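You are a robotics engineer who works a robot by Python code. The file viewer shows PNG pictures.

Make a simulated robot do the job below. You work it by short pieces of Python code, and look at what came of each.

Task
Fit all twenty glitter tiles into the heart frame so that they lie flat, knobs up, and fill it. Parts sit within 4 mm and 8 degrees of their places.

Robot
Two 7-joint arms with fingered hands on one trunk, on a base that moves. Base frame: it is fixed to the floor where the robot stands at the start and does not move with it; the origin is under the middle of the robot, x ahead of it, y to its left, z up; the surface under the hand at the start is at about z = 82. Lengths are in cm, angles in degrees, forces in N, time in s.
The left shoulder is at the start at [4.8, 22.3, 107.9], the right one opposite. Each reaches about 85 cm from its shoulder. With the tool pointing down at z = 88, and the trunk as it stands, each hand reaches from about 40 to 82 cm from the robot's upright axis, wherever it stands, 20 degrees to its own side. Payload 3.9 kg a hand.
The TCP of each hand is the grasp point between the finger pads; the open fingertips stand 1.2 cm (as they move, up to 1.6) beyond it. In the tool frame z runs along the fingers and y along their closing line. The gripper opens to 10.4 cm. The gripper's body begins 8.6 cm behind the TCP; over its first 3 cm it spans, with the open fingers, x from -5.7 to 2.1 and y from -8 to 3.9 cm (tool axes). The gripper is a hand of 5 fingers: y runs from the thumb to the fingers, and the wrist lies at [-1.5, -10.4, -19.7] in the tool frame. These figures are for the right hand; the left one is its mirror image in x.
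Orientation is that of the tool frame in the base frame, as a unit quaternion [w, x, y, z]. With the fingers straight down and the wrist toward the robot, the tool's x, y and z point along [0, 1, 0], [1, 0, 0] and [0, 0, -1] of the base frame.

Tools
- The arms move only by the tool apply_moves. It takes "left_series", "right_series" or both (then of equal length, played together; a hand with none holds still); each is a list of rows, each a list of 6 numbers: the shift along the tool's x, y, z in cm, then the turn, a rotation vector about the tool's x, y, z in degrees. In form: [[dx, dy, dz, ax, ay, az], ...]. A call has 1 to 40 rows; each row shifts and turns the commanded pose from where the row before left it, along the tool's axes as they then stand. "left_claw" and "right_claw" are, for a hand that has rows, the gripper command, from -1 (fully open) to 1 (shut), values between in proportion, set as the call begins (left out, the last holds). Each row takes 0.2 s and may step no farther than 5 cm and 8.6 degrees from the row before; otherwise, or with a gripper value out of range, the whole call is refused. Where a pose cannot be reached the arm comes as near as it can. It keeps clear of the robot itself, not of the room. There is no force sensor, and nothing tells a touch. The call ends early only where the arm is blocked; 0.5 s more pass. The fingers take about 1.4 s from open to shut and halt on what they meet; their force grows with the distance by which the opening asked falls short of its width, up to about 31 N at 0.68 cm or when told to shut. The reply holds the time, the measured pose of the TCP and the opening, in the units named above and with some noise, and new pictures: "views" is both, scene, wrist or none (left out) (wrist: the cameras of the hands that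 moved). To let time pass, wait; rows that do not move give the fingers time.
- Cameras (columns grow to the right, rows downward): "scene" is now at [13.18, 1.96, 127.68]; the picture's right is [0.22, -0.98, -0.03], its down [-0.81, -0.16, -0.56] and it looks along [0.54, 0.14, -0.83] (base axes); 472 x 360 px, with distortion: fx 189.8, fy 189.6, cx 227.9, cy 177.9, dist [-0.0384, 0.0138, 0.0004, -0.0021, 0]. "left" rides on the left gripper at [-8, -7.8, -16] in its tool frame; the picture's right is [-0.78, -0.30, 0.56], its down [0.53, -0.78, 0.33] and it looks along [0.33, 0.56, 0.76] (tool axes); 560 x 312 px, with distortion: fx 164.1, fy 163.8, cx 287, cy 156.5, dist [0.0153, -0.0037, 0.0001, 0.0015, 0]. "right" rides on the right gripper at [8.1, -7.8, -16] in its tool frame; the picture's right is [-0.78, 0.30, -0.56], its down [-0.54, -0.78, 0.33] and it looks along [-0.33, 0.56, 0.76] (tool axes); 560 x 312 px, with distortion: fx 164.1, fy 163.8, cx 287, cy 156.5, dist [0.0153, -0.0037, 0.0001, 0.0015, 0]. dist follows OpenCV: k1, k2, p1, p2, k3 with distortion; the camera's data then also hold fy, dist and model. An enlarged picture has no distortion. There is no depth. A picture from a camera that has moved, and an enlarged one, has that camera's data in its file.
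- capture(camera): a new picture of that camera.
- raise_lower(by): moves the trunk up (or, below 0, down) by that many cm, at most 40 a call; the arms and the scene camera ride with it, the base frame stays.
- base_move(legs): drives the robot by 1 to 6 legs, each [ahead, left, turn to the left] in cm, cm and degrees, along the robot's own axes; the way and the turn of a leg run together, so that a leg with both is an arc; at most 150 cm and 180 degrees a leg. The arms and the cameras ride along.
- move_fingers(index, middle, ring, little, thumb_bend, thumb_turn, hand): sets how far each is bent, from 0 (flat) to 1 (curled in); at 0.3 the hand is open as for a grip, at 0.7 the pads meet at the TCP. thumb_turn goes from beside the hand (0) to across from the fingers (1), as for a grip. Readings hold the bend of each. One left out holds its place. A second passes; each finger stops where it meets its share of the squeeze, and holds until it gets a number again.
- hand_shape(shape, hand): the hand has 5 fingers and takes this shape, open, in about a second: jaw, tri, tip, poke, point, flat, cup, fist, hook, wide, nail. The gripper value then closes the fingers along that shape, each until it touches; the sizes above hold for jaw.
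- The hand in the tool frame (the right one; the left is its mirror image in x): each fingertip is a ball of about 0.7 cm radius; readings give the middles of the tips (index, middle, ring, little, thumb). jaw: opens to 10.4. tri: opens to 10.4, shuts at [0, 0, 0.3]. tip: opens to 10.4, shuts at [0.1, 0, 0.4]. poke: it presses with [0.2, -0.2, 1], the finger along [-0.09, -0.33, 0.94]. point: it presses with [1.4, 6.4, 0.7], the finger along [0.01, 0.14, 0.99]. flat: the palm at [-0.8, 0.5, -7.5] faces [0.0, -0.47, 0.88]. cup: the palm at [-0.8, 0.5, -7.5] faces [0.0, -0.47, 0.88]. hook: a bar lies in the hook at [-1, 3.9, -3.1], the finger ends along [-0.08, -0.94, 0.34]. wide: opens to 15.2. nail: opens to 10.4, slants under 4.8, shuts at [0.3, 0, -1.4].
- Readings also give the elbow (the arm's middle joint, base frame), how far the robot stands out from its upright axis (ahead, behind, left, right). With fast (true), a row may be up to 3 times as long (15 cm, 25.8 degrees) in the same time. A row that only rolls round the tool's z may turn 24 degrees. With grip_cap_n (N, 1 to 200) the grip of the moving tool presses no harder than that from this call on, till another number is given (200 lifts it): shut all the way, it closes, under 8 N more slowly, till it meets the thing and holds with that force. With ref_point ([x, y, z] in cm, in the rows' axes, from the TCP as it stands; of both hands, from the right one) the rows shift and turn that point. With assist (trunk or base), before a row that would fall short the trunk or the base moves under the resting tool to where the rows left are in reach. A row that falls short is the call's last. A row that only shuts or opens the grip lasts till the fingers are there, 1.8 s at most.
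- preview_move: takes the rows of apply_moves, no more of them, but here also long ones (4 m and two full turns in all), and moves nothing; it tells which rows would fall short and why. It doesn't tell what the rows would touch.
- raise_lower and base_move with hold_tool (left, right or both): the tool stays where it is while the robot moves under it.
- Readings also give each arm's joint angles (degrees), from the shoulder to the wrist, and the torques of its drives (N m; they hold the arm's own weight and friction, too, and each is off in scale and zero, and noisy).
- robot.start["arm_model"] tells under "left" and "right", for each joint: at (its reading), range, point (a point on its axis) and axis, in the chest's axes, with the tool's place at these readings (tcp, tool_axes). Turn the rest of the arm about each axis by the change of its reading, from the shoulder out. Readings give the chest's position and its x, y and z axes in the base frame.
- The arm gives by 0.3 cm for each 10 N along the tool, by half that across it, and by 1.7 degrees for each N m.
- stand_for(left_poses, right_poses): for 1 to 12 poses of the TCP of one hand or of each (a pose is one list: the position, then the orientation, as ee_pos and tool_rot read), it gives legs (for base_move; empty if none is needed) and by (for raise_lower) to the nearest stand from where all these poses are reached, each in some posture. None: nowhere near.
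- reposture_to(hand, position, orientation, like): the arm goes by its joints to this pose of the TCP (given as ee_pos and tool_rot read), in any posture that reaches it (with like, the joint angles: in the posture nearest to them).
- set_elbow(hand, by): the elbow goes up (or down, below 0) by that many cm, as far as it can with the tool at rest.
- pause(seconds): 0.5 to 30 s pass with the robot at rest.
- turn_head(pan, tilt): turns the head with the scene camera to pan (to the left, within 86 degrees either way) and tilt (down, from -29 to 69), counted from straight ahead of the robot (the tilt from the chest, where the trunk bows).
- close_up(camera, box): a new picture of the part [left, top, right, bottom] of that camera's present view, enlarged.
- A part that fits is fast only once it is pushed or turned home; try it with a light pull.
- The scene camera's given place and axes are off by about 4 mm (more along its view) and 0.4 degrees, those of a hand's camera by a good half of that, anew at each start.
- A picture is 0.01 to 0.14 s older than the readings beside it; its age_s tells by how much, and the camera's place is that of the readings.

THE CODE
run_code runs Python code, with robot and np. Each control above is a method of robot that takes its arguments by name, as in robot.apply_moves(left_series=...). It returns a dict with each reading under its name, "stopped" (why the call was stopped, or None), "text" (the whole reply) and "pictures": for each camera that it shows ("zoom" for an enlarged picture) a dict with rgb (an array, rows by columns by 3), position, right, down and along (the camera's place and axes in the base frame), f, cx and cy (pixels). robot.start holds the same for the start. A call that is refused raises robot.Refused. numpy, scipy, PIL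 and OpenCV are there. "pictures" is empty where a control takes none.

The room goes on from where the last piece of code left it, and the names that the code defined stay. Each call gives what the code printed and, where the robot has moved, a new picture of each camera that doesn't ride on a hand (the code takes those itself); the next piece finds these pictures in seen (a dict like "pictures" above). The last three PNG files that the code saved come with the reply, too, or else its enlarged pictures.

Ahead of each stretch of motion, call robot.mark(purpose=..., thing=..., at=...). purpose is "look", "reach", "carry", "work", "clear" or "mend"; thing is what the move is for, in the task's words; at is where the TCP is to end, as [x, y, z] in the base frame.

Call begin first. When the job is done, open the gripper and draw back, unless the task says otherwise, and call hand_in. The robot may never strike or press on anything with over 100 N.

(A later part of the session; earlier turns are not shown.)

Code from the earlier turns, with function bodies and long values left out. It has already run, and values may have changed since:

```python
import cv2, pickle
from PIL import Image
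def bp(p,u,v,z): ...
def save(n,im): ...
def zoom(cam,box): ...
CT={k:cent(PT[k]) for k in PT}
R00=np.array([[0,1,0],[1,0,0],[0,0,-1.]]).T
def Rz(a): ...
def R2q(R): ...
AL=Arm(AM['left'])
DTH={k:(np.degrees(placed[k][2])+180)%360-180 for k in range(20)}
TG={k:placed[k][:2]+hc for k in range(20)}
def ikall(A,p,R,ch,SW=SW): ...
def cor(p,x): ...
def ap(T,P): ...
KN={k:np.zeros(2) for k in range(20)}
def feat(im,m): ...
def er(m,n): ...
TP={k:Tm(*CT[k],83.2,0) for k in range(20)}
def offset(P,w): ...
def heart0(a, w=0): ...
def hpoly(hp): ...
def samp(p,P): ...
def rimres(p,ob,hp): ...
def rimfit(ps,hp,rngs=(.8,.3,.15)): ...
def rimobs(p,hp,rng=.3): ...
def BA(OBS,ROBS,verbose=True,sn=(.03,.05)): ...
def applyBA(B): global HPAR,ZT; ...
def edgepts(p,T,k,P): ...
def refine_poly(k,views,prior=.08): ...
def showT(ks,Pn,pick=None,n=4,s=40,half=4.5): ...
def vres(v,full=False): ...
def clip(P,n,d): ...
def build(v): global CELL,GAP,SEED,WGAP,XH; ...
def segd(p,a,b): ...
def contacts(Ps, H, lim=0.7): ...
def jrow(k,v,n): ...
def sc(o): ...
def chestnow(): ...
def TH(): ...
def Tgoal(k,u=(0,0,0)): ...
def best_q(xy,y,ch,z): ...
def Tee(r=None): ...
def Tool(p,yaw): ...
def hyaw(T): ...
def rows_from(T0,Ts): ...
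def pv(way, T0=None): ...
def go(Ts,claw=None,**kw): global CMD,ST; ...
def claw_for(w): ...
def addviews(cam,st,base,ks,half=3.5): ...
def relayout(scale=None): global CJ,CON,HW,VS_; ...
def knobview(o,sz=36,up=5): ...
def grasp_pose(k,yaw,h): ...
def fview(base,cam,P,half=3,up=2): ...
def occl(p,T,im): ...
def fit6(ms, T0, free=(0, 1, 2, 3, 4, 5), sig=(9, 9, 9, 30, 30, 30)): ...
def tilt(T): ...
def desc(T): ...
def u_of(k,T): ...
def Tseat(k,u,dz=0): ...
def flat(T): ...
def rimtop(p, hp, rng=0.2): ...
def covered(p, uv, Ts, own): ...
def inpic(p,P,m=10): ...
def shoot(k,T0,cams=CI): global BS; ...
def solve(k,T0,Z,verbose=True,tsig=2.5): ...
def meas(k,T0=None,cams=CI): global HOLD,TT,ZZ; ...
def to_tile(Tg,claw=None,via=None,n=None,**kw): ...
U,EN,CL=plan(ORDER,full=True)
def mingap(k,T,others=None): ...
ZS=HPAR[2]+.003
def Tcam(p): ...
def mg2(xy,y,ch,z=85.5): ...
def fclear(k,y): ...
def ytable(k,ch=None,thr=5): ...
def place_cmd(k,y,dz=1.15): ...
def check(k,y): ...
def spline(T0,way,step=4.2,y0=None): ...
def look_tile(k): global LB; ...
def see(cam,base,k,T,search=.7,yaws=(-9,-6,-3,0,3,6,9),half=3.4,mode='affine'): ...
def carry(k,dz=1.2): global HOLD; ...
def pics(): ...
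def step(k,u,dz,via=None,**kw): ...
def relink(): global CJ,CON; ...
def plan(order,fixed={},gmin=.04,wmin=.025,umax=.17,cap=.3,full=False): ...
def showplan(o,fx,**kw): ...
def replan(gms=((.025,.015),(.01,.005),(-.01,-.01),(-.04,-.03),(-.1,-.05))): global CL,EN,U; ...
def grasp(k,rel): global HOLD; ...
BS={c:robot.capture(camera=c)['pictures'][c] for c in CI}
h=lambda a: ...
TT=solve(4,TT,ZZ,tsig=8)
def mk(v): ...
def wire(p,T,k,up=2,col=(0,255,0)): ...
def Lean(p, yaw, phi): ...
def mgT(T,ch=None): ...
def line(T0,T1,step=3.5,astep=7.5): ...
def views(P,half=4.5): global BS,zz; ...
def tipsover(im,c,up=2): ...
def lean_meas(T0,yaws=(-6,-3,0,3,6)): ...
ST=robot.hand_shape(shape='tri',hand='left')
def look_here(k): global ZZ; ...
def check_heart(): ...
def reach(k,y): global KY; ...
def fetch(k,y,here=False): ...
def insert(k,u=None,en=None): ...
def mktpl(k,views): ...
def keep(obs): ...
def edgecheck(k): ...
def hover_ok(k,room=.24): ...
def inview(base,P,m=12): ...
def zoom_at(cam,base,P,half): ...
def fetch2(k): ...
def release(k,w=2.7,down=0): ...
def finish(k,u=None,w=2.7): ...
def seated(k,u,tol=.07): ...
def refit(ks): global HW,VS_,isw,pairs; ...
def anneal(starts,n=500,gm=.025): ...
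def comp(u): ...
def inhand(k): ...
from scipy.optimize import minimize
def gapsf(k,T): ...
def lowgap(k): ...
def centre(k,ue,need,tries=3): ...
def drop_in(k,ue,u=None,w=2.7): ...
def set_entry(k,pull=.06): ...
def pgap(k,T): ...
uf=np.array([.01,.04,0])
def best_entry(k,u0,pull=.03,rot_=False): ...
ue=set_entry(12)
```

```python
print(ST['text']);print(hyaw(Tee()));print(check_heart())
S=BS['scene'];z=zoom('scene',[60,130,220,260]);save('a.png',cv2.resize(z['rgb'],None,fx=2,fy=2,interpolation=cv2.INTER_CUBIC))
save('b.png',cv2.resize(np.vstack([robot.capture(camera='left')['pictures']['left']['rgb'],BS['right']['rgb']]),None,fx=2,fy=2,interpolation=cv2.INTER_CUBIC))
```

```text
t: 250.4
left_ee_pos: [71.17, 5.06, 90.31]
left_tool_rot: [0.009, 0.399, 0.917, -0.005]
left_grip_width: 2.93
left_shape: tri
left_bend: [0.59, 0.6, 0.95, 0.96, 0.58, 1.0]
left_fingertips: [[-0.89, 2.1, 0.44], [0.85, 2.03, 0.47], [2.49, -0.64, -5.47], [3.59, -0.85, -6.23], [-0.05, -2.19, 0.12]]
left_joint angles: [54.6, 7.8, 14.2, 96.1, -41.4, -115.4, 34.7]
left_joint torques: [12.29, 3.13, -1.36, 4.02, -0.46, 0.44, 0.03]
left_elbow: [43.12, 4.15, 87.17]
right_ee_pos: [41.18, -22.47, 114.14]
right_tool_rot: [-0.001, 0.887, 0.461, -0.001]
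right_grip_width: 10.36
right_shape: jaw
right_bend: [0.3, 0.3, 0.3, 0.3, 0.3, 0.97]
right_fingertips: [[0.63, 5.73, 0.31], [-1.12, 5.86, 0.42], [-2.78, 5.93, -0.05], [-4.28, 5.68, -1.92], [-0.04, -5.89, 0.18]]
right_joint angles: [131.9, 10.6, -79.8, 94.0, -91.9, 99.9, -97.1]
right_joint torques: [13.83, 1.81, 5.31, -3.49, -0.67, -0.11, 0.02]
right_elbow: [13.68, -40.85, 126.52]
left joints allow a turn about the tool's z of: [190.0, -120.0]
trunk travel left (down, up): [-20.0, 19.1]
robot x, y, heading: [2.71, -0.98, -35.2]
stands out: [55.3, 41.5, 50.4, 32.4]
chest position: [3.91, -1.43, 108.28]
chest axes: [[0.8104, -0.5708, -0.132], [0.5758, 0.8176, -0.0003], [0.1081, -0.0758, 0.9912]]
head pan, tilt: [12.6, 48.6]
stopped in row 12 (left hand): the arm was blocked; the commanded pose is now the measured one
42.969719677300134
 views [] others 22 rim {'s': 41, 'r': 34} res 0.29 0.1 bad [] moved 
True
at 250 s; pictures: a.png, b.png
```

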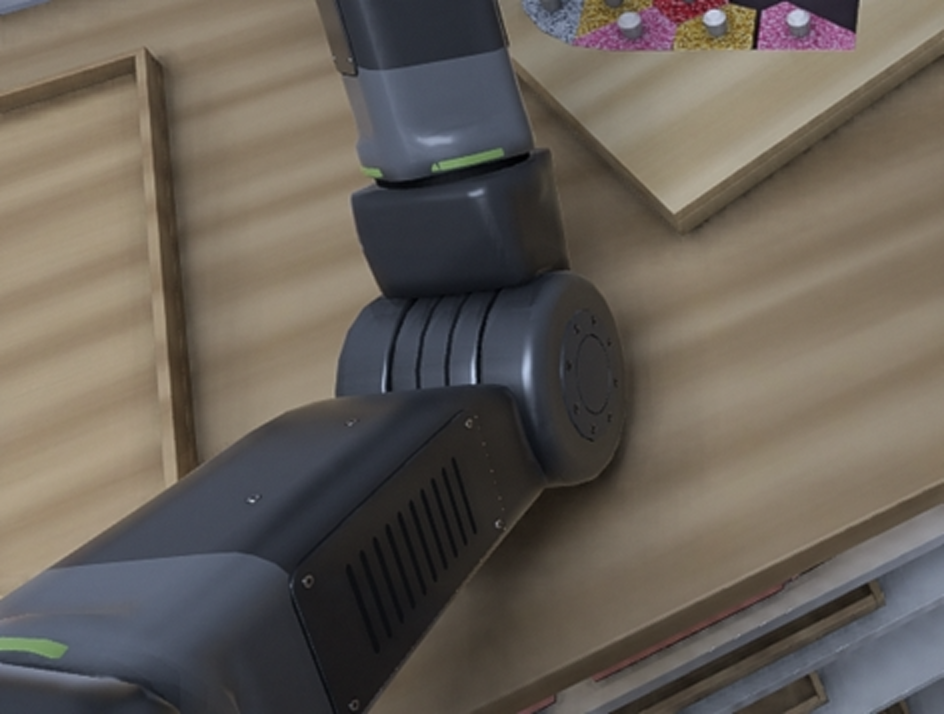

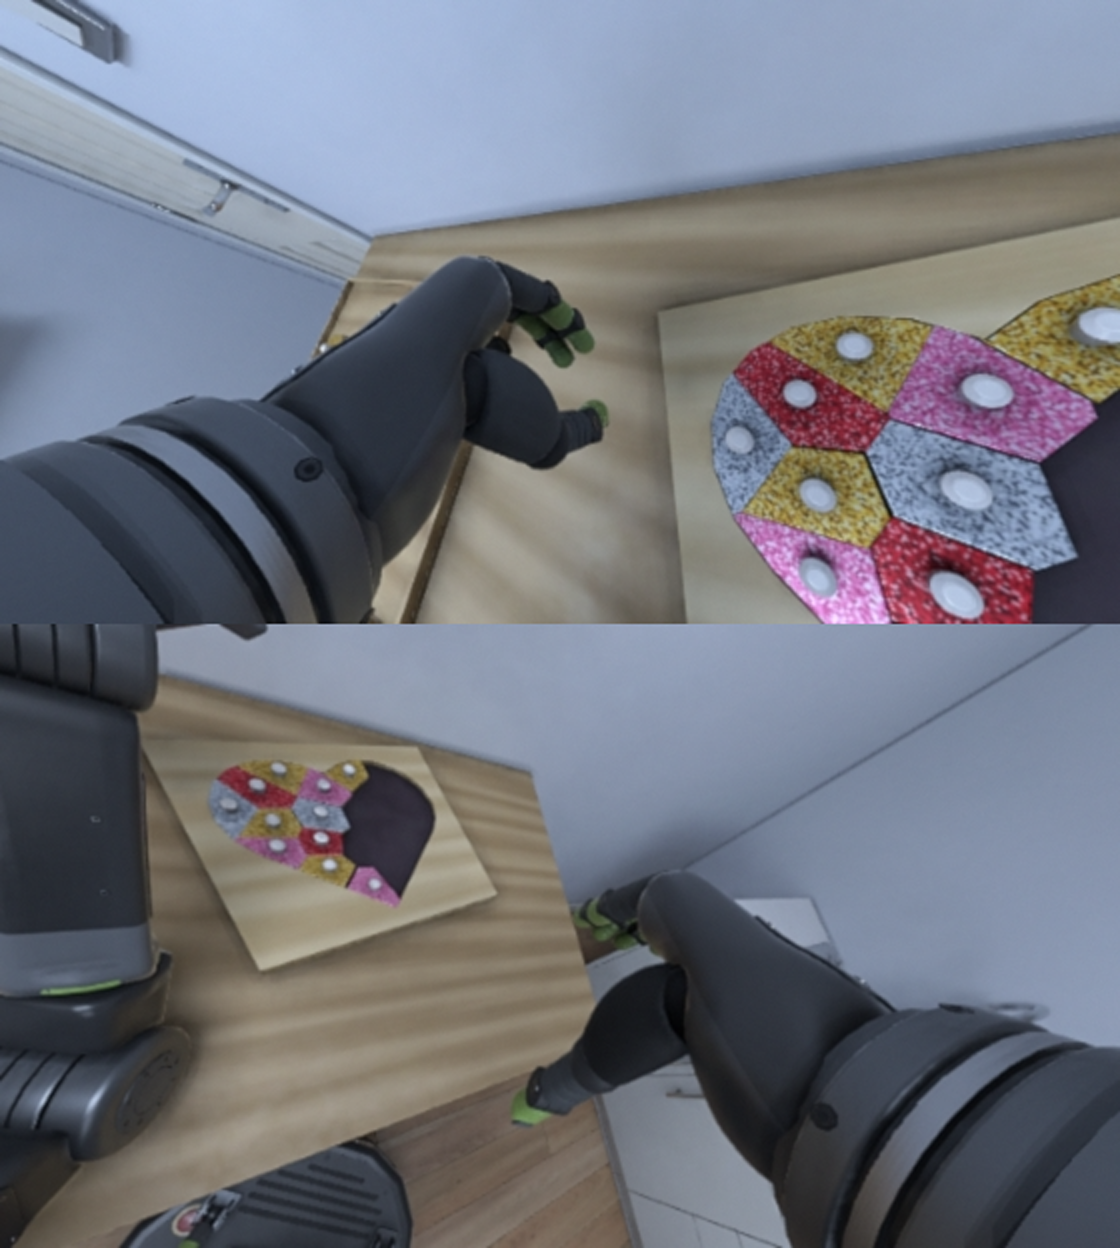

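```python
def sols(T,zmin=100):
    r=ikall(AL,T[:3,3],T[:3,:3],chestnow(),np.arange(40,150,10.));Q,M,el=r;out=[]
    for b in(1,3):
        for i in range(len(el)):
            if M[b,i]>5 and el[i,2]>zmin and Q[b,i,0]>15: out.append((round(float(M[b,i])),Q[b,i].round().astype(int).tolist(),el[i].round().tolist()))
    return out
def jpath(q0,q1,n=10):
    c,C=chestnow()
    for f in np.linspace(0,1,n+1):
        P,R,pts,axs=AL.fk(np.array(q0)+(np.array(q1)-np.array(q0))*f);P=c+C@P;R=C@R
        print(f'{f:.1f}',P.round(1),'z',R[:,2].round(2),'elb',(c+C@pts[3]).round(1),'cam',(P+R@[-8,-7.8,-16]).round())
for y in(105,118):
    print(y)
    for s_ in sols(Tool([*CT[12],93],y)): print('  ',s_)
print('here')
for s_ in sols(Tool([66,15,95],30)): print('  ',s_)
```

```text
105
   (13, [54, 119, -58, 106, 80, -102, 131], [29.0, 44.0, 119.0])
   (21, [42, 123, -54, 106, 85, -94, 132], [29.0, 42.0, 122.0])
   (19, [31, 128, -52, 106, 91, -86, 133], [30.0, 40.0, 126.0])
   (14, [22, 133, -51, 106, 97, -78, 132], [31.0, 37.0, 129.0])
118
   (7, [50, 116, -54, 101, 85, -108, 141], [31.0, 44.0, 118.0])
   (15, [38, 121, -50, 101, 91, -100, 141], [31.0, 42.0, 122.0])
   (21, [27, 126, -48, 101, 97, -92, 141], [32.0, 40.0, 125.0])
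   (17, [19, 130, -48, 101, 103, -84, 139], [33.0, 37.0, 128.0])
here
   (9, [82, 83, -60, 115, 56, -106, 88], [43.0, 37.0, 107.0])
   (16, [148, 82, -131, 115, 62, -98, 92], [42.0, 38.0, 112.0])
at 250 s; pictures: none, as the robot has not moved
```

```python
S=robot.capture(camera='scene')['pictures']['scene'];Lc=robot.capture(camera='left')['pictures']['left'];Rc=robot.capture(camera='right')['pictures']['right']
for nm,p in (('s',S),('l',Lc),('r',Rc)):
    Image.fromarray(p['rgb']).resize((p['rgb'].shape[1]*2,p['rgb'].shape[0]*2),Image.LANCZOS).save(f'now_{nm}.png')
```

```text
at 250 s; pictures: now_s.png, now_l.png, now_r.png
```

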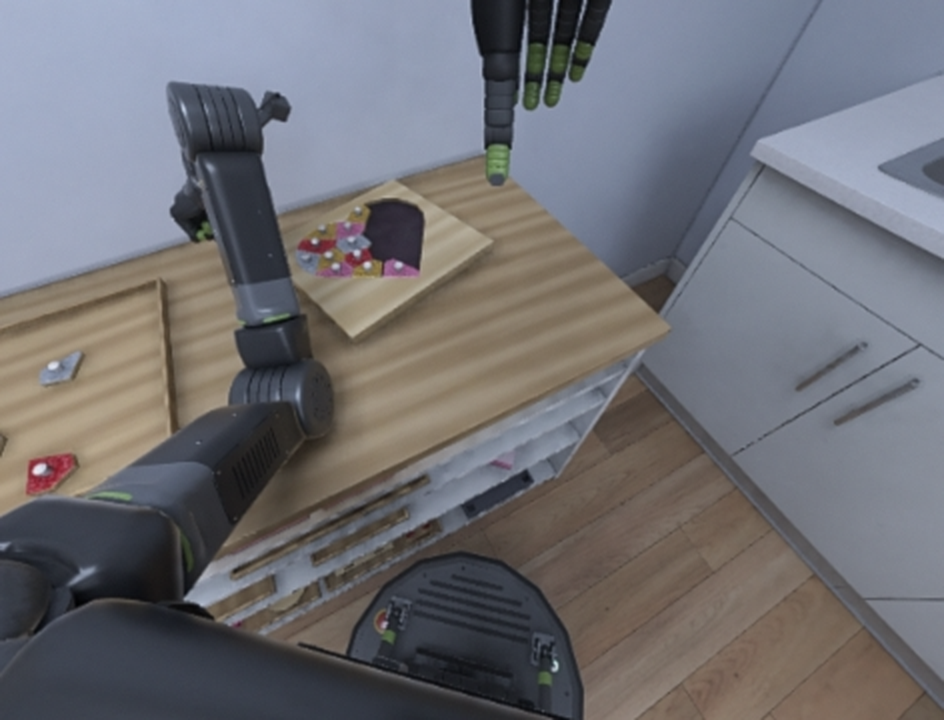

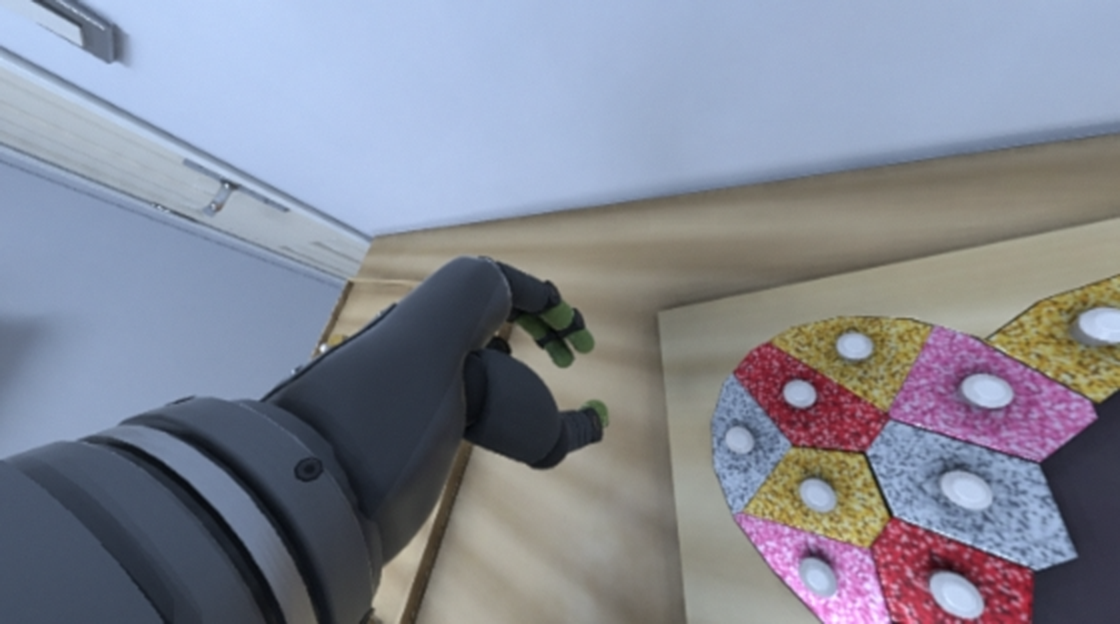

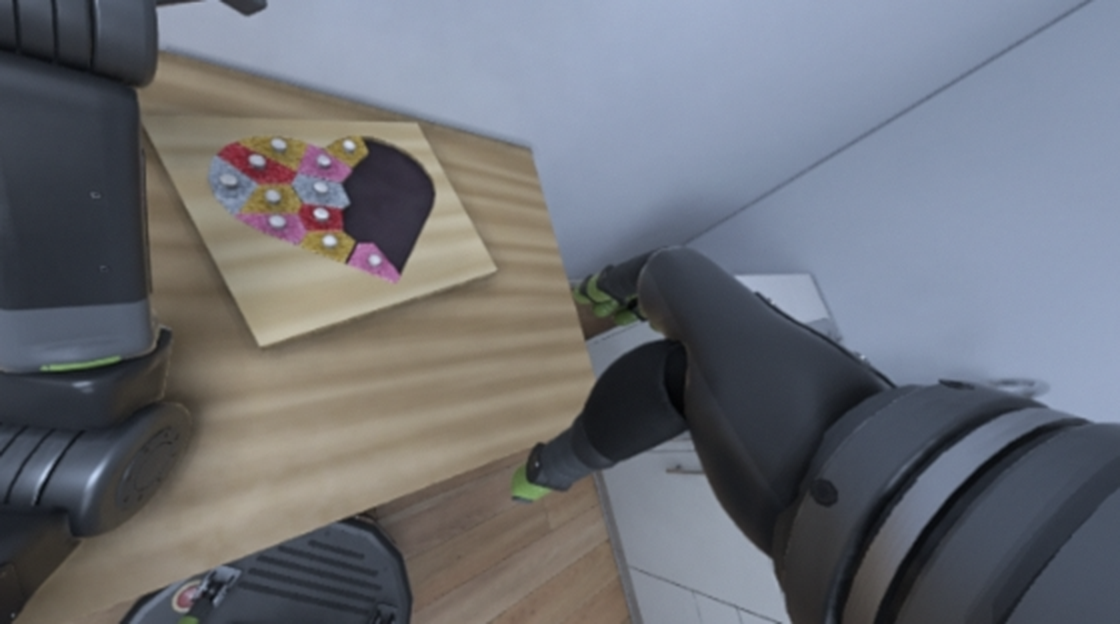

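```python
T=Tee();r=ikall(AL,T[:3,3],T[:3,:3],chestnow(),np.arange(-40,160,10.));Q,M,el=r
for i in range(len(el)):
    print(-40+10*i,el[i].round(),[(Q[b,i].round().astype(int).tolist(),round(float(M[b,i]))) for b in (1,3)])
for k in [12,5,15,18,16,8,10,11,6]: ytable(k)
print([ (j['range']) for j in robot.start['arm_model']['left']['joints']] if 'joints' in robot.start['arm_model']['left'] else robot.start['arm_model']['left'])
```

```text
-40 [39. -7. 92.] [([-115, -166, -140, 96, -68, -93, 19], -143), ([65, -14, 40, 96, -68, -93, 19], 9)]
-30 [40. -4. 90.] [([-119, -171, -148, 96, -61, -100, 22], -148), ([61, -9, 32, 96, -61, -100, 22], 14)]
-20 [41. -1. 88.] [([-122, -178, -155, 96, -54, -107, 26], -155), ([58, -2, 25, 96, -54, -107, 26], 8)]
-10 [42.  2. 87.] [([-125, 176, -162, 96, -46, -113, 32], -59), ([55, 4, 18, 96, -46, -113, 32], 2)]
0 [44.  6. 87.] [([-127, 169, -169, 96, -36, -118, 38], -61), ([53, 11, 11, 96, -36, -118, 38], -3)]
10 [45. 10. 87.] [([-128, 162, -176, 96, -26, -122, 46], -62), ([52, 18, 4, 96, -26, -122, 46], -7)]
20 [46. 13. 88.] [([-128, 154, 177, 96, -15, -125, 54], -62), ([52, 26, -3, 96, -15, -125, 54], -10)]
30 [47. 16. 90.] [([-127, 147, 170, 96, -3, -126, 64], -61), ([53, 33, -10, 96, -3, -126, 64], -11)]
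40 [48. 19. 92.] [([-125, 140, 162, 96, 9, -126, 73], -59), ([55, 40, -18, 96, 9, -126, 73], -11)]
50 [49. 22. 95.] [([-121, 134, 152, 96, 20, -124, 82], -55), ([59, 46, -28, 96, 20, -124, 82], -9)]
60 [50. 24. 98.] [([-115, 128, 140, 96, 31, -120, 91], -49), ([65, 52, -40, 96, 31, -120, 91], -5)]
70 [ 50.  26. 101.] [([-105, 123, 126, 96, 40, -116, 98], -39), ([75, 57, -54, 96, 40, -116, 98], -1)]
80 [ 50.  27. 105.] [([-93, 120, 108, 96, 49, -110, 104], -27), ([87, 60, -72, 96, 49, -110, 104], 5)]
90 [ 50.  27. 109.] [([-79, 119, 89, 96, 57, -104, 108], -13), ([101, 61, -91, 96, 57, -104, 108], 11)]
100 [ 50.  27. 113.] [([-64, 120, 69, 96, 64, -97, 112], 2), ([116, 60, -111, 96, 64, -97, 112], 18)]
110 [ 49.  26. 117.] [([-52, 123, 52, 96, 71, -90, 115], 14), ([128, 57, -128, 96, 71, -90, 115], 19)]
120 [ 49.  24. 120.] [([-44, 129, 38, 96, 77, -83, 117], 18), ([136, 51, -142, 96, 77, -83, 117], 5)]
130 [ 48.  22. 123.] [([-38, 135, 27, 96, 83, -75, 119], 12), ([142, 45, -153, 96, 83, -75, 119], -6)]
140 [ 47.  20. 126.] [([-34, 141, 17, 96, 89, -68, 119], 6), ([146, 39, -163, 96, 89, -68, 119], -16)]
150 [ 46.  17. 128.] [([-32, 148, 9, 96, 96, -60, 119], -1), ([148, 32, -171, 96, 96, -60, 119], -24)]
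12 [55.1 43.1] [ 81.1 -18.7] -160 100>-60:29/9/1.6 110>-50:28/19/1.8 120>-40:22/26/2.1 130>-30:18/30/2.5 140>-20:13/32/2.8 150>-10:6/30/3.0
5 [62.2 61. ] [ 77.3 -22.1] 28 -20>8:14/29/3.0 -10>18:28/19/3.0
15 [45.7 59.8] [ 77.3 -17. ] 34 -80>-46:12/55/2.7 -70>-36:18/58/2.3 -60>-26:22/54/1.9 -50>-16:18/52/1.5 -40>-6:14/46/1.2 -30>4:10/43/0.8 -20>14:8/37/0.6 -10>24:5/35/0.4
18 [47.4 33.8] [ 73.4 -15.4] -113 30>-83:6/47/1.4 50>-63:10/61/1.4 60>-53:11/61/1.5 70>-43:13/58/1.8 80>-33:15/54/2.1 90>-23:19/52/2.5 100>-13:16/46/2.6 110>-3:9/44/2.2 160>47:6/24/1.6 170>57:12/22/1.7
16 [46.2 51.2] [ 72.7 -22.4] -54 -40>-94:7/15/3.0 70>16:6/36/3.0 80>26:8/31/3.0 90>36:11/22/3.0
8 [64. 35.] [ 71.4 -18.6] 34 -140>-106:5/19/3.0 -130>-96:7/34/3.0 -110>-76:18/59/3.0 -100>-66:24/61/3.0 -90>-56:30/61/3.0 -80>-46:35/58/3.0 -70>-36:39/54/3.0 -60>-26:36/52/3.0 -50>-16:33/46/3.0 -40>-6:31/43/3.0 -30>4:29/37/3.0 -20>14:28/35/3.0 -10>24:28/30/3.0 0>34:28/28/3.0 10>44:29/23/3.0 20>54:31/22/3.0 30>64:33/9/3.0
10 [53.9 60.4] [ 64.3 -18.6] -82 -50>-132:8/34/2.0 -40>-122:21/39/1.8 -30>-112:24/46/1.4 -20>-102:20/52/1.1 -10>-92:18/57/0.7 0>-82:16/60/0.3 10>-72:15/61/-0.0 20>-62:15/59/-0.3 30>-52:15/56/-0.4 40>-42:15/54/-0.3 50>-32:16/49/-0.0 60>-22:17/43/0.3 70>-12:18/40/0.7 80>-2:20/35/1.1 90>8:23/32/1.4 100>18:26/29/1.8 110>28:29/26/2.0 120>38:31/23/1.7 130>48:33/22/1.3 140>58:29/17/0.9 150>68:20/17/0.5 160>78:15/13/0.1 170>88:8/10/-0.2
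11 [54.5 51.8] [ 68.  -20.3] 105 -120>-15:6/44/3.0 -110>-5:9/39/3.0 -100>5:12/37/3.0 -90>15:16/31/3.0 -80>25:21/30/3.0 -70>35:26/25/3.0 -60>45:26/24/3.0 -50>55:23/19/3.0 -40>65:19/17/3.0 130>-125:27/12/3.0 140>-115:23/26/3.0 150>-105:19/41/3.0 160>-95:12/53/3.0 170>-85:9/58/3.0
6 [62.8 52.3] [ 68.  -15.1] 34 -60>-26:10/49/1.8 -50>-16:24/43/2.0 -40>-6:35/40/2.3 -30>4:31/34/2.2 -20>14:28/32/2.1 -10>24:26/28/1.7 0>34:25/26/1.4 10>44:24/22/1.1 20>54:23/21/0.9 30>64:24/17/0.8 40>74:25/16/0.9 50>84:27/11/1.0
{'at': [64.38, 121.46, -20.49, 133.39, 113.62, -71.93, 28.46], 'range': [[-66.0, 170.0], [-23.0, 147.0], [-147.0, 147.0], [2.0, 144.0], [-164.0, 164.0], [-115.0, 115.0], [-172.0, 172.0]], 'point': [[3.98, 15.15, 0.09], [3.98, 22.11, 0.1], [-0.64, 30.48, 2.33], [-10.09, 50.4, 8.98], [-1.98, 47.49, 13.81], [14.75, 38.16, 21.3], [18.61, 38.18, 17.38]], 'axis': [[0.0002, -1.0, -0.0018], [0.4324, -0.0016, 0.9017], [0.4708, -0.8525, -0.2272], [0.569, 0.4902, -0.6603], [-0.8134, 0.4537, -0.3641], [-0.339, -0.8783, -0.3373], [-0.7018, -0.0027, 0.7124]], 'slides': [False, False, False, False, False, False, False], 'tcp': [27.7, 36.73, 3.12], 'tool_axes': [[-0.0006, 1.0, 0.0033], [0.9913, 0.0001, 0.1317], [0.1317, 0.0033, -0.9913]]}
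at 250 s; pictures: none, as the robot has not moved
```

```python
q0=ST['left_joint angles']
for yaw,z in ((110,93),(118,93),(110,97)):
    ss=sols(Tool([*CT[12],z],yaw));print(yaw,z,ss)
    b=max(ss,key=lambda s:s[0]);jpath(q0,b[1])
```

```text
110 93 [(10, [52, 118, -57, 104, 81, -105, 135], [30.0, 44.0, 119.0]), (19, [40, 122, -52, 104, 87, -96, 136], [30.0, 42.0, 122.0]), (20, [30, 127, -50, 104, 93, -88, 136], [31.0, 40.0, 126.0]), (15, [21, 132, -50, 104, 99, -80, 135], [32.0, 37.0, 128.0])]
0.0 [71.3  5.1 90.5] z [ 0.01 -0.01 -1.  ] elb [43.2  4.  87.2] cam [ 71.  -6. 107.]
0.1 [74.7  7.8 92.4] z [ 0.17 -0.01 -0.99] elb [45.2 10.4 87.3] cam [ 72.  -3. 108.]
0.2 [76.8 10.1 93.6] z [ 0.26 -0.01 -0.97] elb [46.3 16.9 88.5] cam [ 72.  -1. 109.]
0.3 [77.8 12.3 93.7] z [ 0.3  -0.01 -0.95] elb [46.5 23.1 90.8] cam [ 72.   1. 109.]
0.4 [77.6 14.9 92.8] z [ 0.29 -0.01 -0.96] elb [45.9 28.8 94. ] cam [ 72.   4. 108.]
0.5 [76.3 18.3 91.2] z [ 0.23 -0.01 -0.97] elb [44.6 33.7 98.2] cam [ 73.   7. 107.]
0.6 [73.9 22.7 89.6] z [ 0.15 -0.01 -0.99] elb [ 42.6  37.6 103.1] cam [ 73.  12. 106.]
0.7 [70.4 28.  88.7] z [ 0.07 -0.01 -1.  ] elb [ 40.1  40.2 108.5] cam [ 72.  17. 105.]
0.8 [66.  33.5 88.8] z [ 0.01 -0.01 -1.  ] elb [ 37.2  41.5 114.2] cam [ 71.  24. 105.]
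0.9 [60.9 38.6 90.3] z [-0.01 -0.02 -1.  ] elb [ 34.   41.4 120. ] cam [ 69.  31. 106.]
1.0 [55.5 42.9 93.1] z [ 0.02 -0.   -1.  ] elb [ 30.7  39.9 125.5] cam [ 65.  38. 109.]
118 93 [(7, [50, 116, -54, 101, 85, -108, 141], [31.0, 44.0, 118.0]), (15, [38, 121, -50, 101, 91, -100, 141], [31.0, 42.0, 122.0]), (21, [27, 126, -48, 101, 97, -92, 141], [32.0, 40.0, 125.0]), (17, [19, 130, -48, 101, 103, -84, 139], [33.0, 37.0, 128.0])]
0.0 [71.3  5.1 90.5] z [ 0.01 -0.01 -1.  ] elb [43.2  4.  87.2] cam [ 71.  -6. 107.]
0.1 [74.5  7.8 91.9] z [ 0.15 -0.02 -0.99] elb [45.1 10.4 87.2] cam [ 72.  -3. 108.]
0.2 [76.5 10.1 92.5] z [ 0.23 -0.02 -0.97] elb [46.1 16.9 88.3] cam [ 72.  -1. 108.]
0.3 [77.3 12.5 92.2] z [ 0.26 -0.03 -0.97] elb [46.3 23.1 90.4] cam [ 73.   2. 108.]
0.4 [77.  15.3 91.1] z [ 0.24 -0.03 -0.97] elb [45.7 28.8 93.6] cam [ 73.   5. 107.]
0.5 [75.5 19.  89.5] z [ 0.18 -0.03 -0.98] elb [44.4 33.7 97.7] cam [ 73.   8. 106.]
0.6 [73.  23.5 88.1] z [ 0.1  -0.03 -0.99] elb [ 42.6  37.5 102.6] cam [ 73.  13. 104.]
0.7 [69.4 28.8 87.4] z [ 0.03 -0.03 -1.  ] elb [ 40.3  40.1 108.1] cam [ 73.  19. 104.]
0.8 [65.  34.1 88. ] z [-0.02 -0.03 -1.  ] elb [ 37.6  41.3 113.9] cam [ 72.  26. 104.]
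0.9 [60.1 39.  90. ] z [-0.03 -0.02 -1.  ] elb [ 34.8  41.1 119.8] cam [ 70.  33. 106.]
1.0 [54.9 42.9 93.3] z [-0.    0.01 -1.  ] elb [ 31.8  39.5 125.4] cam [ 66.  40. 109.]
110 97 [(8, [48, 121, -49, 103, 85, -107, 132], [29.0, 43.0, 120.0]), (16, [38, 126, -47, 103, 91, -99, 132], [29.0, 41.0, 124.0]), (16, [29, 131, -47, 103, 97, -91, 132], [30.0, 39.0, 127.0]), (11, [21, 136, -48, 103, 103, -83, 130], [30.0, 36.0, 130.0])]
0.0 [71.3  5.1 90.5] z [ 0.01 -0.01 -1.  ] elb [43.2  4.  87.2] cam [ 71.  -6. 107.]
0.1 [74.5  7.9 92.8] z [ 0.16 -0.02 -0.99] elb [45.4 10.2 87.7] cam [ 72.  -3. 109.]
0.2 [76.5 10.4 94.5] z [ 0.25 -0.02 -0.97] elb [46.7 16.5 89.1] cam [ 72.  -1. 110.]
0.3 [77.3 12.9 95.2] z [ 0.28 -0.01 -0.96] elb [47.1 22.6 91.4] cam [ 73.   2. 111.]
0.4 [77.2 15.8 95.1] z [ 0.28 -0.01 -0.96] elb [46.6 28.2 94.7] cam [ 73.   5. 111.]
0.5 [76.  19.4 94.3] z [ 0.23  0.   -0.97] elb [45.2 33.2 98.7] cam [ 73.   8. 110.]
0.6 [73.8 23.9 93.4] z [ 0.17  0.01 -0.99] elb [ 43.   37.2 103.3] cam [ 73.  13. 109.]
0.7 [70.4 28.9 93. ] z [ 0.09  0.02 -1.  ] elb [ 40.2  40.1 108.4] cam [ 73.  18. 109.]
0.8 [66.  34.1 93.3] z [ 0.03  0.01 -1.  ] elb [ 36.9  41.8 113.7] cam [ 71.  24. 109.]
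0.9 [60.8 38.9 94.7] z [-0.01  0.   -1.  ] elb [ 33.1  42.2 119.1] cam [ 69.  31. 111.]
1.0 [55.  42.8 97. ] z [-0. -0. -1.] elb [ 29.1  41.3 124.2] cam [ 65.  38. 113.]
at 250 s; pictures: none, as the robot has not moved
```

```python
def elbow_low(q,r=4.5,w=4.5):
    c,C=chestnow();P,R,pts,axs=AL.fk(np.array(q,float));e=c+C@pts[3];a=C@axs[3];return e[2]-(r*np.sqrt(1-a[2]**2)+w*abs(a[2]))
def pathinfo(q0,q1):
    c,C=chestnow();o=[];zt=[]
    for f in np.linspace(0,1,41):
        q=np.array(q0)+(np.array(q1)-np.array(q0))*f;o.append(elbow_low(q));zt.append((c+C@AL.fk(q)[0]))
    zt=np.array(zt);return np.round(o[:17:2],1),zt[:,2].min().round(1),zt[:,0].max().round(1)
for p,yaw in (([*CT[12],97],110),([*CT[12],100],105),([62,25,98],70),([66,15,100],50),([68,10,100],43),([60,30,97],80)):
    for s_ in sols(Tool(p,yaw)): print(np.round(p),yaw,s_,pathinfo(q0,s_[1]))
```

```text
[55. 43. 97.] 110 (8, [48, 121, -49, 103, 85, -107, 132], [29.0, 43.0, 120.0]) (array([82.3, 82.9, 83. , 83.3, 83.8, 84.7, 85.7, 87.1, 88.6]), np.float64(90.5), np.float64(77.2))
[55. 43. 97.] 110 (16, [38, 126, -47, 103, 91, -99, 132], [29.0, 41.0, 124.0]) (array([82.3, 82.7, 82.6, 82.8, 83.3, 84.1, 85.2, 86.6, 88.3]), np.float64(90.5), np.float64(77.4))
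[55. 43. 97.] 110 (16, [29, 131, -47, 103, 97, -91, 132], [30.0, 39.0, 127.0]) (array([82.3, 82.5, 82.3, 82.3, 82.8, 83.6, 84.8, 86.3, 88.2]), np.float64(90.5), np.float64(77.6))
[55. 43. 97.] 110 (11, [21, 136, -48, 103, 103, -83, 130], [30.0, 36.0, 130.0]) (array([82.3, 82.4, 82. , 82. , 82.4, 83.3, 84.6, 86.3, 88.4]), np.float64(88.4), np.float64(77.7))
[ 55.  43. 100.] 105 (8, [47, 124, -45, 103, 85, -107, 125], [28.0, 43.0, 122.0]) (array([82.3, 82.9, 83. , 83.3, 83.9, 84.8, 85.9, 87.3, 88.9]), np.float64(90.5), np.float64(77.1))
[ 55.  43. 100.] 105 (16, [38, 129, -45, 103, 91, -99, 126], [28.0, 41.0, 125.0]) (array([82.3, 82.7, 82.6, 82.9, 83.4, 84.3, 85.5, 87. , 88.7]), np.float64(90.5), np.float64(77.4))
[ 55.  43. 100.] 105 (12, [30, 135, -46, 103, 97, -91, 125], [28.0, 38.0, 129.0]) (array([82.3, 82.6, 82.3, 82.5, 83. , 84. , 85.3, 86.9, 89. ]), np.float64(90.5), np.float64(77.7))
[ 55.  43. 100.] 105 (7, [23, 140, -47, 103, 103, -83, 124], [29.0, 35.0, 131.0]) (array([82.3, 82.4, 82.1, 82.2, 82.7, 83.7, 85.1, 87. , 89.2]), np.float64(90.5), np.float64(77.9))
[62 25 98] 70 (5, [16, 107, -2, 112, 77, -110, 120], [38.0, 40.0, 118.0]) (array([82.3, 82.2, 81.7, 81.4, 81.4, 81.6, 82.1, 82.9, 84. ]), np.float64(90.4), np.float64(75.0))
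[ 66  15 100] 50 (6, [158, 69, -141, 107, 75, -106, 109], [44.0, 35.0, 118.0]) (array([ 82.3,  85.1,  87.3,  89.6,  92. ,  94.5,  97. ,  99.6, 102.1]), np.float64(90.5), np.float64(73.9))
[ 68  10 100] 43 (11, [143, 64, -127, 103, 73, -104, 106], [46.0, 31.0, 118.0]) (array([82.3, 84.8, 86.6, 88.5, 90.5, 92.6, 94.8, 97. , 99.1]), np.float64(90.5), np.float64(74.0))
[60 30 97] 80 (12, [28, 115, -23, 113, 82, -103, 126], [35.0, 40.0, 121.0]) (array([82.3, 82.5, 82.2, 82.1, 82.3, 82.8, 83.6, 84.7, 86. ]), np.float64(90.5), np.float64(76.3))
[60 30 97] 80 (21, [21, 123, -23, 113, 87, -94, 127], [34.0, 38.0, 125.0]) (array([82.3, 82.4, 82. , 81.9, 82.1, 82.7, 83.6, 84.9, 86.5]), np.float64(90.5), np.float64(76.9))
[60 30 97] 80 (17, [16, 130, -25, 113, 93, -85, 127], [34.0, 36.0, 128.0]) (array([82.3, 82.3, 81.8, 81.7, 82. , 82.7, 83.8, 85.3, 87.2]), np.float64(90.5), np.float64(77.4))
at 250 s; pictures: none, as the robot has not moved
```

```python
def sols2(T,zmin=100,mmin=4):
    r=ikall(AL,T[:3,3],T[:3,:3],chestnow(),np.arange(40,150,5.));Q,M,el=r;out=[]
    for b in(1,3):
        for i in range(len(el)):
            if M[b,i]>mmin and el[i,2]>zmin and Q[b,i,0]>15: out.append((round(float(M[b,i])),Q[b,i].round().astype(int).tolist(),el[i].round().tolist()))
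    return out
q2=[40,122,-52,104,87,-96,136]
for p,yaw in (([71,8,94],45),([72,12,94],55),([72,18,94],65),([70,24,94],75)):
    for s_ in sols2(Tool(p,yaw)): print(np.round(p),yaw,s_,pathinfo(q0,s_[1]),pathinfo(s_[1],q2)[1:])
```

```text
[71  8 94] 45 (4, [101, 64, -84, 97, 56, -111, 103], [49.0, 29.0, 109.0]) (array([82.3, 83.9, 84.8, 85.8, 86.8, 87.9, 89. , 90.2, 91.4]), np.float64(90.5), np.float64(74.8)) (np.float64(84.4), np.float64(70.9))
[71  8 94] 45 (8, [110, 64, -95, 97, 60, -107, 105], [49.0, 29.0, 111.0]) (array([82.3, 84.1, 85.2, 86.3, 87.5, 88.8, 90.2, 91.5, 93. ]), np.float64(90.5), np.float64(74.7)) (np.float64(83.4), np.float64(71.1))
[71  8 94] 45 (11, [118, 64, -106, 97, 64, -104, 107], [49.0, 29.0, 113.0]) (array([82.3, 84.3, 85.5, 86.8, 88.2, 89.7, 91.2, 92.8, 94.4]), np.float64(90.5), np.float64(74.6)) (np.float64(82.3), np.float64(70.9))
[71  8 94] 45 (15, [125, 62, -116, 97, 67, -100, 109], [49.0, 29.0, 115.0]) (array([82.3, 84.4, 85.8, 87.2, 88.8, 90.4, 92.1, 93.8, 95.6]), np.float64(90.5), np.float64(74.4)) (np.float64(81.1), np.float64(71.0))
[71  8 94] 45 (18, [131, 61, -125, 97, 71, -97, 110], [48.0, 28.0, 117.0]) (array([82.3, 84.5, 86. , 87.6, 89.3, 91. , 92.9, 94.8, 96.7]), np.float64(90.5), np.float64(74.3)) (np.float64(80.1), np.float64(70.7))
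[71  8 94] 45 (14, [137, 58, -133, 97, 74, -93, 112], [48.0, 28.0, 119.0]) (array([82.3, 84.6, 86.2, 87.9, 89.8, 91.7, 93.7, 95.7, 97.8]), np.float64(90.5), np.float64(74.2)) (np.float64(79.3), np.float64(70.9))
[71  8 94] 45 (6, [141, 56, -141, 97, 77, -89, 113], [47.0, 27.0, 120.0]) (array([82.3, 84.7, 86.4, 88.2, 90.1, 92.1, 94.2, 96.3, 98.5]), np.float64(90.5), np.float64(74.1)) (np.float64(78.1), np.float64(70.9))
[72 12 94] 55 (5, [110, 66, -97, 93, 61, -110, 109], [49.0, 30.0, 111.0]) (array([82.3, 84.1, 85.2, 86.3, 87.5, 88.8, 90.2, 91.6, 93. ]), np.float64(90.5), np.float64(74.9)) (np.float64(83.3), np.float64(71.6))
[72 12 94] 55 (9, [119, 66, -108, 93, 64, -106, 111], [48.0, 30.0, 113.0]) (array([82.3, 84.3, 85.5, 86.9, 88.3, 89.8, 91.4, 93. , 94.6]), np.float64(90.5), np.float64(75.0)) (np.float64(82.4), np.float64(72.1))
[72 12 94] 55 (12, [126, 64, -118, 93, 68, -103, 112], [48.0, 30.0, 115.0]) (array([82.3, 84.4, 85.8, 87.3, 88.9, 90.5, 92.3, 94. , 95.8]), np.float64(90.5), np.float64(74.6)) (np.float64(81.1), np.float64(71.9))
[72 12 94] 55 (16, [133, 62, -128, 93, 72, -99, 114], [48.0, 29.0, 116.0]) (array([82.3, 84.5, 86.1, 87.7, 89.5, 91.3, 93.2, 95.1, 97.1]), np.float64(90.5), np.float64(74.5)) (np.float64(80.0), np.float64(71.9))
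[72 12 94] 55 (11, [138, 60, -136, 93, 75, -96, 115], [47.0, 29.0, 118.0]) (array([82.3, 84.6, 86.3, 88. , 89.9, 91.8, 93.8, 95.9, 98. ]), np.float64(90.5), np.float64(74.4)) (np.float64(79.0), np.float64(71.9))
[72 18 94] 65 (7, [124, 71, -114, 91, 65, -108, 113], [47.0, 32.0, 113.0]) (array([82.3, 84.4, 85.8, 87.2, 88.8, 90.5, 92.2, 93.9, 95.7]), np.float64(90.5), np.float64(76.2)) (np.float64(82.5), np.float64(71.9))
[72 18 94] 65 (11, [133, 69, -126, 91, 69, -104, 115], [47.0, 32.0, 115.0]) (array([82.3, 84.6, 86.1, 87.8, 89.6, 91.4, 93.3, 95.3, 97.3]), np.float64(90.5), np.float64(76.3)) (np.float64(81.1), np.float64(72.1))
[72 18 94] 65 (11, [140, 67, -136, 91, 72, -101, 116], [46.0, 32.0, 116.0]) (array([82.3, 84.7, 86.4, 88.2, 90.1, 92.2, 94.3, 96.4, 98.5]), np.float64(90.5), np.float64(76.3)) (np.float64(79.9), np.float64(72.1))
[70 24 94] 75 (5, [138, 77, -128, 93, 66, -110, 117], [44.0, 36.0, 113.0]) (array([82.3, 84.7, 86.4, 88.2, 90.2, 92.2, 94.3, 96.3, 98.4]), np.float64(90.5), np.float64(76.6)) (np.float64(82.4), np.float64(70.1))
[70 24 94] 75 (6, [148, 74, -141, 93, 70, -107, 119], [44.0, 35.0, 115.0]) (array([ 82.3,  84.9,  86.8,  88.8,  91. ,  93.3,  95.6,  97.9, 100.1]), np.float64(90.5), np.float64(76.4)) (np.float64(80.9), np.float64(70.1))
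at 250 s; pictures: none, as the robot has not moved
```

```python
CMD=Tee();p=CMD[:3,3].copy()
Ts=spline(CMD,[([p[0]-0.5,p[1]+1,97.5],43)])
print(robot.preview_move(left_series=rows_from(CMD,Ts))['text'].split('\n')[0])
r=ikall(AL,Ts[-1][:3,3],Ts[-1][:3,:3],chestnow(),np.arange(-50,20,10.));Q,M,el=r
for i in range(len(el)):
    q=Q[3,i];print(-50+10*i,el[i].round(),q.round(),round(M[3,i]),round(elbow_low(q),1),pathinfo(q,[40,122,-52,104,87,-96,136]))
```

```text
every row is in reach
-50 [ 40. -10.  99.] [ 79. -18.  46.  95. -80. -92.  11.] 5 92.8 (array([92.8, 91.6, 90.6, 89.9, 89.6, 89.5, 89.9, 89.8, 89.7]), np.float64(92.4), np.float64(82.0))
-40 [41. -8. 97.] [ 74. -12.  38.  95. -73. -99.  13.] 11 90.2 (array([90.2, 89.3, 88.7, 88.4, 88.4, 88.8, 88.7, 88.6, 88.9]), np.float64(92.2), np.float64(81.5))
-30 [43. -5. 94.] [  70.   -6.   30.   95.  -66. -106.   15.] 9 88.2 (array([88.2, 87.7, 87.5, 87.6, 88. , 87.7, 87.6, 87.9, 88.5]), np.float64(92.0), np.float64(80.6))
-20 [44. -2. 93.] [  67.   -0.   23.   95.  -59. -113.   19.] 2 87.0 (array([87. , 86.9, 87. , 87.4, 87. , 86.9, 87.2, 87.8, 88.7]), np.float64(91.8), np.float64(79.5))
-10 [46.  2. 92.] [  65.    7.   16.   95.  -50. -119.   24.] -4 86.6 (array([86.6, 86.8, 86.8, 86.5, 86.5, 86.7, 87.3, 88.1, 89.3]), np.float64(91.6), np.float64(78.2))
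0 [47.  5. 92.] [  63.   14.    9.   95.  -40. -125.   30.] -10 87.0 (array([87. , 86.5, 86.3, 86.3, 86.6, 87.1, 87.9, 89. , 90.3]), np.float64(91.4), np.float64(76.8))
10 [48.  9. 92.] [  62.   21.    2.   95.  -29. -129.   38.] -14 86.6 (array([86.6, 86.5, 86.5, 86.8, 87.3, 88. , 89. , 90.1, 91.6]), np.float64(91.2), np.float64(75.3))
at 250 s; pictures: scene
```

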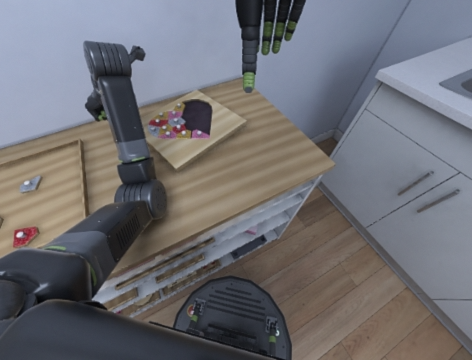

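```python
Sc=cor(S,'scene')
for uv in ((0,148),(80,126),(240,79)): print('table back edge',np.round(bp(Sc,uv,82.3),1))
robot.mark(purpose='mend',thing='left elbow off the table top',at=[70.0,6.0,96.5])
Ts=spline(CMD,[([70,6,96.5],40)])
go(Ts)
q0=ST['left_joint angles'];print(elbow_low(q0),pathinfo(q0,[40,122,-52,104,87,-96,136]));jpath(q0,[40,122,-52,104,87,-96,136])
```

```text
Traceback (most recent call last):
  File "code118", line 2, in <module>
    for uv in ((0,148),(80,126),(240,79)): print('table back edge',np.round(bp(Sc,uv,82.3),1))
                                                                            ~~^^^^^^^^^^^^
TypeError: bp() missing 1 required positional argument: 'z'
at 250 s; pictures: none, as the robot has not moved
```

```python
for uv in ((0,148),(80,126),(240,79)): print('table back edge',np.round(bp(Sc,uv[0],uv[1],82.3),1))
robot.mark(purpose='mend',thing='left elbow off the table top',at=[70.0,6.0,96.5])
Ts=spline(CMD,[([70,6,96.5],40)])
go(Ts)
q0=ST['left_joint angles'];print(elbow_low(q0),pathinfo(q0,[40,122,-52,104,87,-96,136]));jpath(q0,[40,122,-52,104,87,-96,136])
```

```text
table back edge [86.8 48.4 82.3]
table back edge [87.6 22.9 82.3]
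table back edge [ 91.9 -44.7  82.3]
t252.4 at [70.18  6.25 96.46] 40.1 err [ 0.18  0.25 -0.04] [0.3  0.11 0.1 ] w 2.93 elb [44. -0. 91.] [  64    2   20   98  -54 -115   18]
85.90248492132257 (array([85.9, 85.9, 86.3, 86.2, 86. , 86.2, 86.6, 87.4, 88.5]), np.float64(91.5), np.float64(78.4))
0.0 [70.   6.  96.8] z [-0.    0.01 -1.  ] elb [44.  -0.4 91.5] cam [ 69.  -5. 113.]
0.1 [73.9  8.7 99.6] z [ 0.19  0.01 -0.98] elb [46.5  5.8 91. ] cam [ 70.  -3. 115.]
0.2 [ 76.5  10.6 101.6] z [ 0.33  0.01 -0.94] elb [48.  12.3 91.3] cam [ 71.  -1. 116.]
0.3 [ 77.9  12.  102.3] z [ 0.4   0.01 -0.92] elb [48.5 18.8 92.6] cam [ 71.   1. 117.]
0.4 [ 78.4  13.8 101.4] z [ 0.41 -0.   -0.91] elb [48.  25.  94.9] cam [ 71.   3. 116.]
0.5 [77.7 16.4 99.1] z [ 0.36 -0.   -0.93] elb [46.5 30.6 98. ] cam [ 72.   5. 114.]
0.6 [75.9 20.4 96.2] z [ 0.28 -0.   -0.96] elb [ 44.3  35.4 102. ] cam [ 72.   9. 112.]
0.7 [72.6 25.6 93.5] z [ 0.18  0.   -0.98] elb [ 41.4  39.  106.6] cam [ 72.  15. 110.]
0.8 [68.  31.6 91.8] z [ 0.09  0.   -1.  ] elb [ 38.   41.4 111.6] cam [ 72.  22. 108.]
0.9 [62.2 37.7 91.6] z [ 0.03 -0.   -1.  ] elb [ 34.2  42.5 116.9] cam [ 70.  30. 108.]
1.0 [55.5 42.9 93. ] z [ 0.01 -0.   -1.  ] elb [ 30.2  42.1 122.2] cam [ 65.  38. 109.]
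at 252 s; pictures: scene
```

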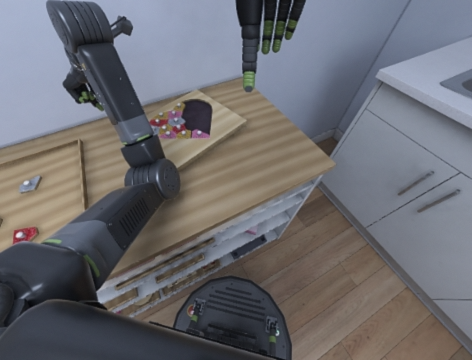

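```python
k=12;KY=112
g=ap(TP[k],KN[k])+[0,0,2.8]
Tg_=Tool([g[0],g[1],92.0],KY);ss=sols(Tg_);print(ss)
like=[s_ for s_ in ss if s_[0]>=15][0][1];print(like,pathinfo(ST['left_joint angles'],like))
robot.mark(purpose='reach',thing='glitter tile',at=[float(g[0]),float(g[1]),float(g[2]-1.6)])
ST=robot.reposture_to(hand='left',position=Tg_[:3,3].tolist(),orientation=list(map(float,R2q(Tg_[:3,:3]))),like=[float(x) for x in like])
print(ST['text']);CMD=Tg_.copy();print(Tee().round(3))
```

```text
[(10, [53, 117, -58, 103, 81, -105, 137], [30.0, 44.0, 118.0]), (18, [40, 121, -53, 103, 87, -97, 138], [31.0, 42.0, 122.0]), (21, [29, 126, -51, 103, 93, -88, 138], [31.0, 40.0, 125.0]), (17, [20, 130, -50, 103, 99, -80, 137], [32.0, 37.0, 128.0])]
[40, 121, -53, 103, 87, -97, 138] (array([85.9, 85.9, 86.3, 86.2, 86. , 86.1, 86.6, 87.3, 88.4]), np.float64(90.7), np.float64(78.3))
t: 257.5
left_ee_pos: [55.05, 43.09, 92.04]
left_tool_rot: [-0.002, -0.19, 0.982, -0.002]
left_grip_width: 2.93
left_shape: tri
left_bend: [0.59, 0.6, 0.95, 0.96, 0.58, 1.0]
left_fingertips: [[-0.89, 2.1, 0.44], [0.85, 2.03, 0.47], [2.49, -0.64, -5.47], [3.59, -0.85, -6.23], [-0.05, -2.19, 0.12]]
left_joint angles: [40.5, 120.6, -52.8, 103.6, 87.2, -97.7, 138.1]
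left_joint torques: [1.02, 11.32, 6.57, -2.65, -0.57, -0.46, 0.0]
left_elbow: [30.45, 42.62, 121.63]
right_ee_pos: [41.04, -22.19, 114.16]
right_tool_rot: [0.0, 0.887, 0.461, -0.001]
right_grip_width: 10.36
right_shape: jaw
right_bend: [0.3, 0.3, 0.3, 0.3, 0.3, 0.97]
right_fingertips: [[0.63, 5.73, 0.31], [-1.12, 5.86, 0.42], [-2.78, 5.93, -0.05], [-4.28, 5.68, -1.92], [-0.04, -5.89, 0.18]]
right_joint angles: [131.7, 11.0, -79.8, 94.2, -92.0, 99.8, -97.2]
right_joint torques: [13.53, 1.59, 5.52, -2.94, -0.7, -0.11, 0.1]
right_elbow: [13.54, -40.56, 126.46]
trunk travel left (down, up): [-20.0, 19.1]
robot x, y, heading: [2.72, -0.98, -35.2]
stands out: [51.0, 41.5, 70.3, 32.3]
chest position: [3.87, -1.12, 108.43]
chest axes: [[0.8105, -0.5713, -0.1297], [0.5759, 0.8175, -0.0024], [0.1074, -0.0727, 0.9916]]
head pan, tilt: [12.6, 48.6]
[[-0.928 -0.373 -0.003 55.05 ]
 [-0.373  0.928 -0.005 43.09 ]
 [ 0.005 -0.003 -1.    92.04 ]
 [ 0.     0.     0.     1.   ]]
at 257 s; pictures: scene
```

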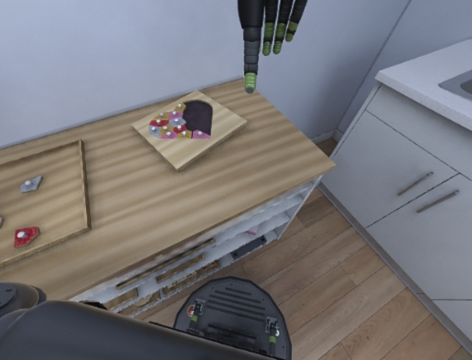

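```python
go(spline(CMD,[(g,KY)]))
print('heart ok',check_heart())
rel,obs=look_tile(k)
y2=KY+DTH[k]
for way in ([([*CT[k],84.7],KY),([*CT[k],90.5],KY),([*TG[k],90.5],y2),([*TG[k],85.5],y2)],
            [([*CT[k],84.7],KY),([*CT[k],90.5],KY),([62,28,90.5],20),([*TG[k],90.5],y2),([*TG[k],85.5],y2)]):
    Ts=spline(CMD,way,y0=KY);print(len(Ts),robot.preview_move(left_series=rows_from(CMD,Ts)[:40])['text'].split('\n')[0])
for f in np.linspace(0,1,9):
    p=np.r_[CT[k]+(TG[k]-CT[k])*f,90.5];y=KY+DTH[k]*f
    r=ikall(AL,p,Rz(y)@R00,chestnow(),np.arange(20,150,10.));Q,M,el=r
    print(p.round(),round(y),' '.join(f"{el[i,2]:.0f}:{M[1,i]:.0f}/{M[3,i]:.0f}" for i in range(len(el))))
```

```text
t258.8 at [55.19 43.1  86.33] 111.9 err [ 0.08 -0.02  0.05] [-0.29  0.29 -0.1 ] w 2.93 elb [ 32.  43. 120.] [ 39 116 -59 104  84 -92 143]
 views [] others 22 rim {'s': 41, 'r': 34} res 0.26 0.16 bad [] moved 
heart ok True
 seen [(12, 10), (11, 9), (8, 10), (6, 15), (10, 7)] res 0.18 nz [-0.23 -0.06  0.12  0.07  0.09 -0.08  0.   -0.   -0.02] in tool [-0.01 -0.26  2.82]
26 every row is in reach
29 every row is in reach
[55. 43. 90.] 112 87:-97/-27 89:-106/-29 91:-30/-30 94:-28/-28 97:-24/-24 101:-18/-18 105:-12/-12 109:-5/-22 113:3/-43 117:11/-60 121:19/-74 124:23/-85 127:18/-95
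[58. 35. 90.] 92 86:-91/-26 88:-97/-28 90:-105/-28 93:-26/-26 97:-22/-22 101:-16/-16 105:-9/-9 109:-2/-26 114:6/-54 118:14/-73 122:23/-86 125:23/-96 128:17/-104
[62. 28. 90.] 72 85:-84/-23 87:-89/-25 90:-94/-24 93:-99/-22 97:-106/-18 101:-12/-12 105:-5/-5 109:2/-40 114:10/-82 118:18/-95 122:27/-102 126:23/-108 129:16/-113
[65. 20. 90.] 52 85:-78/-17 87:-81/-18 90:-83/-18 93:-85/-15 97:-85/-11 101:-82/-5 105:-68/1 109:8/8 114:16/-15 118:24/-27 122:30/-32 125:22/-27 129:14/-23
[68. 12. 90.] 32 86:-73/-9 88:-74/-10 90:-74/-8 93:-72/-5 97:-68/-1 101:-60/4 105:-40/11 109:-7/17 113:22/16 118:32/-5 122:27/-17 125:20/-26 128:12/-32
[71.  4. 90.] 12 87:-66/0 89:-66/1 91:-65/3 94:-62/7 98:-56/11 101:-46/16 105:-31/22 109:-11/29 113:9/29 117:23/10 121:23/-4 124:16/-15 127:9/-23
[75. -3. 90.] -8 89:-59/12 91:-58/14 93:-56/16 96:-52/20 99:-46/25 102:-37/30 106:-26/36 109:-12/42 113:1/37 116:12/20 120:17/6 123:12/-5 125:5/-15
[ 78. -11.  90.] -28 93:-49/24 94:-48/27 96:-45/30 98:-41/34 101:-36/38 103:-30/43 106:-22/48 109:-13/54 112:-5/42 115:3/28 118:9/15 120:5/4 122:0/-7
[ 81. -19.  90.] -48 101:-33/39 101:-32/41 102:-30/44 103:-28/46 105:-25/48 106:-22/48 108:-18/48 109:-14/48 111:-10/45 112:-7/34 114:-6/23 115:-8/12 116:-10/2
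at 259 s; pictures: scene, 1620_zoom.png, 1621_zoom.png, 1622_zoom.png
```

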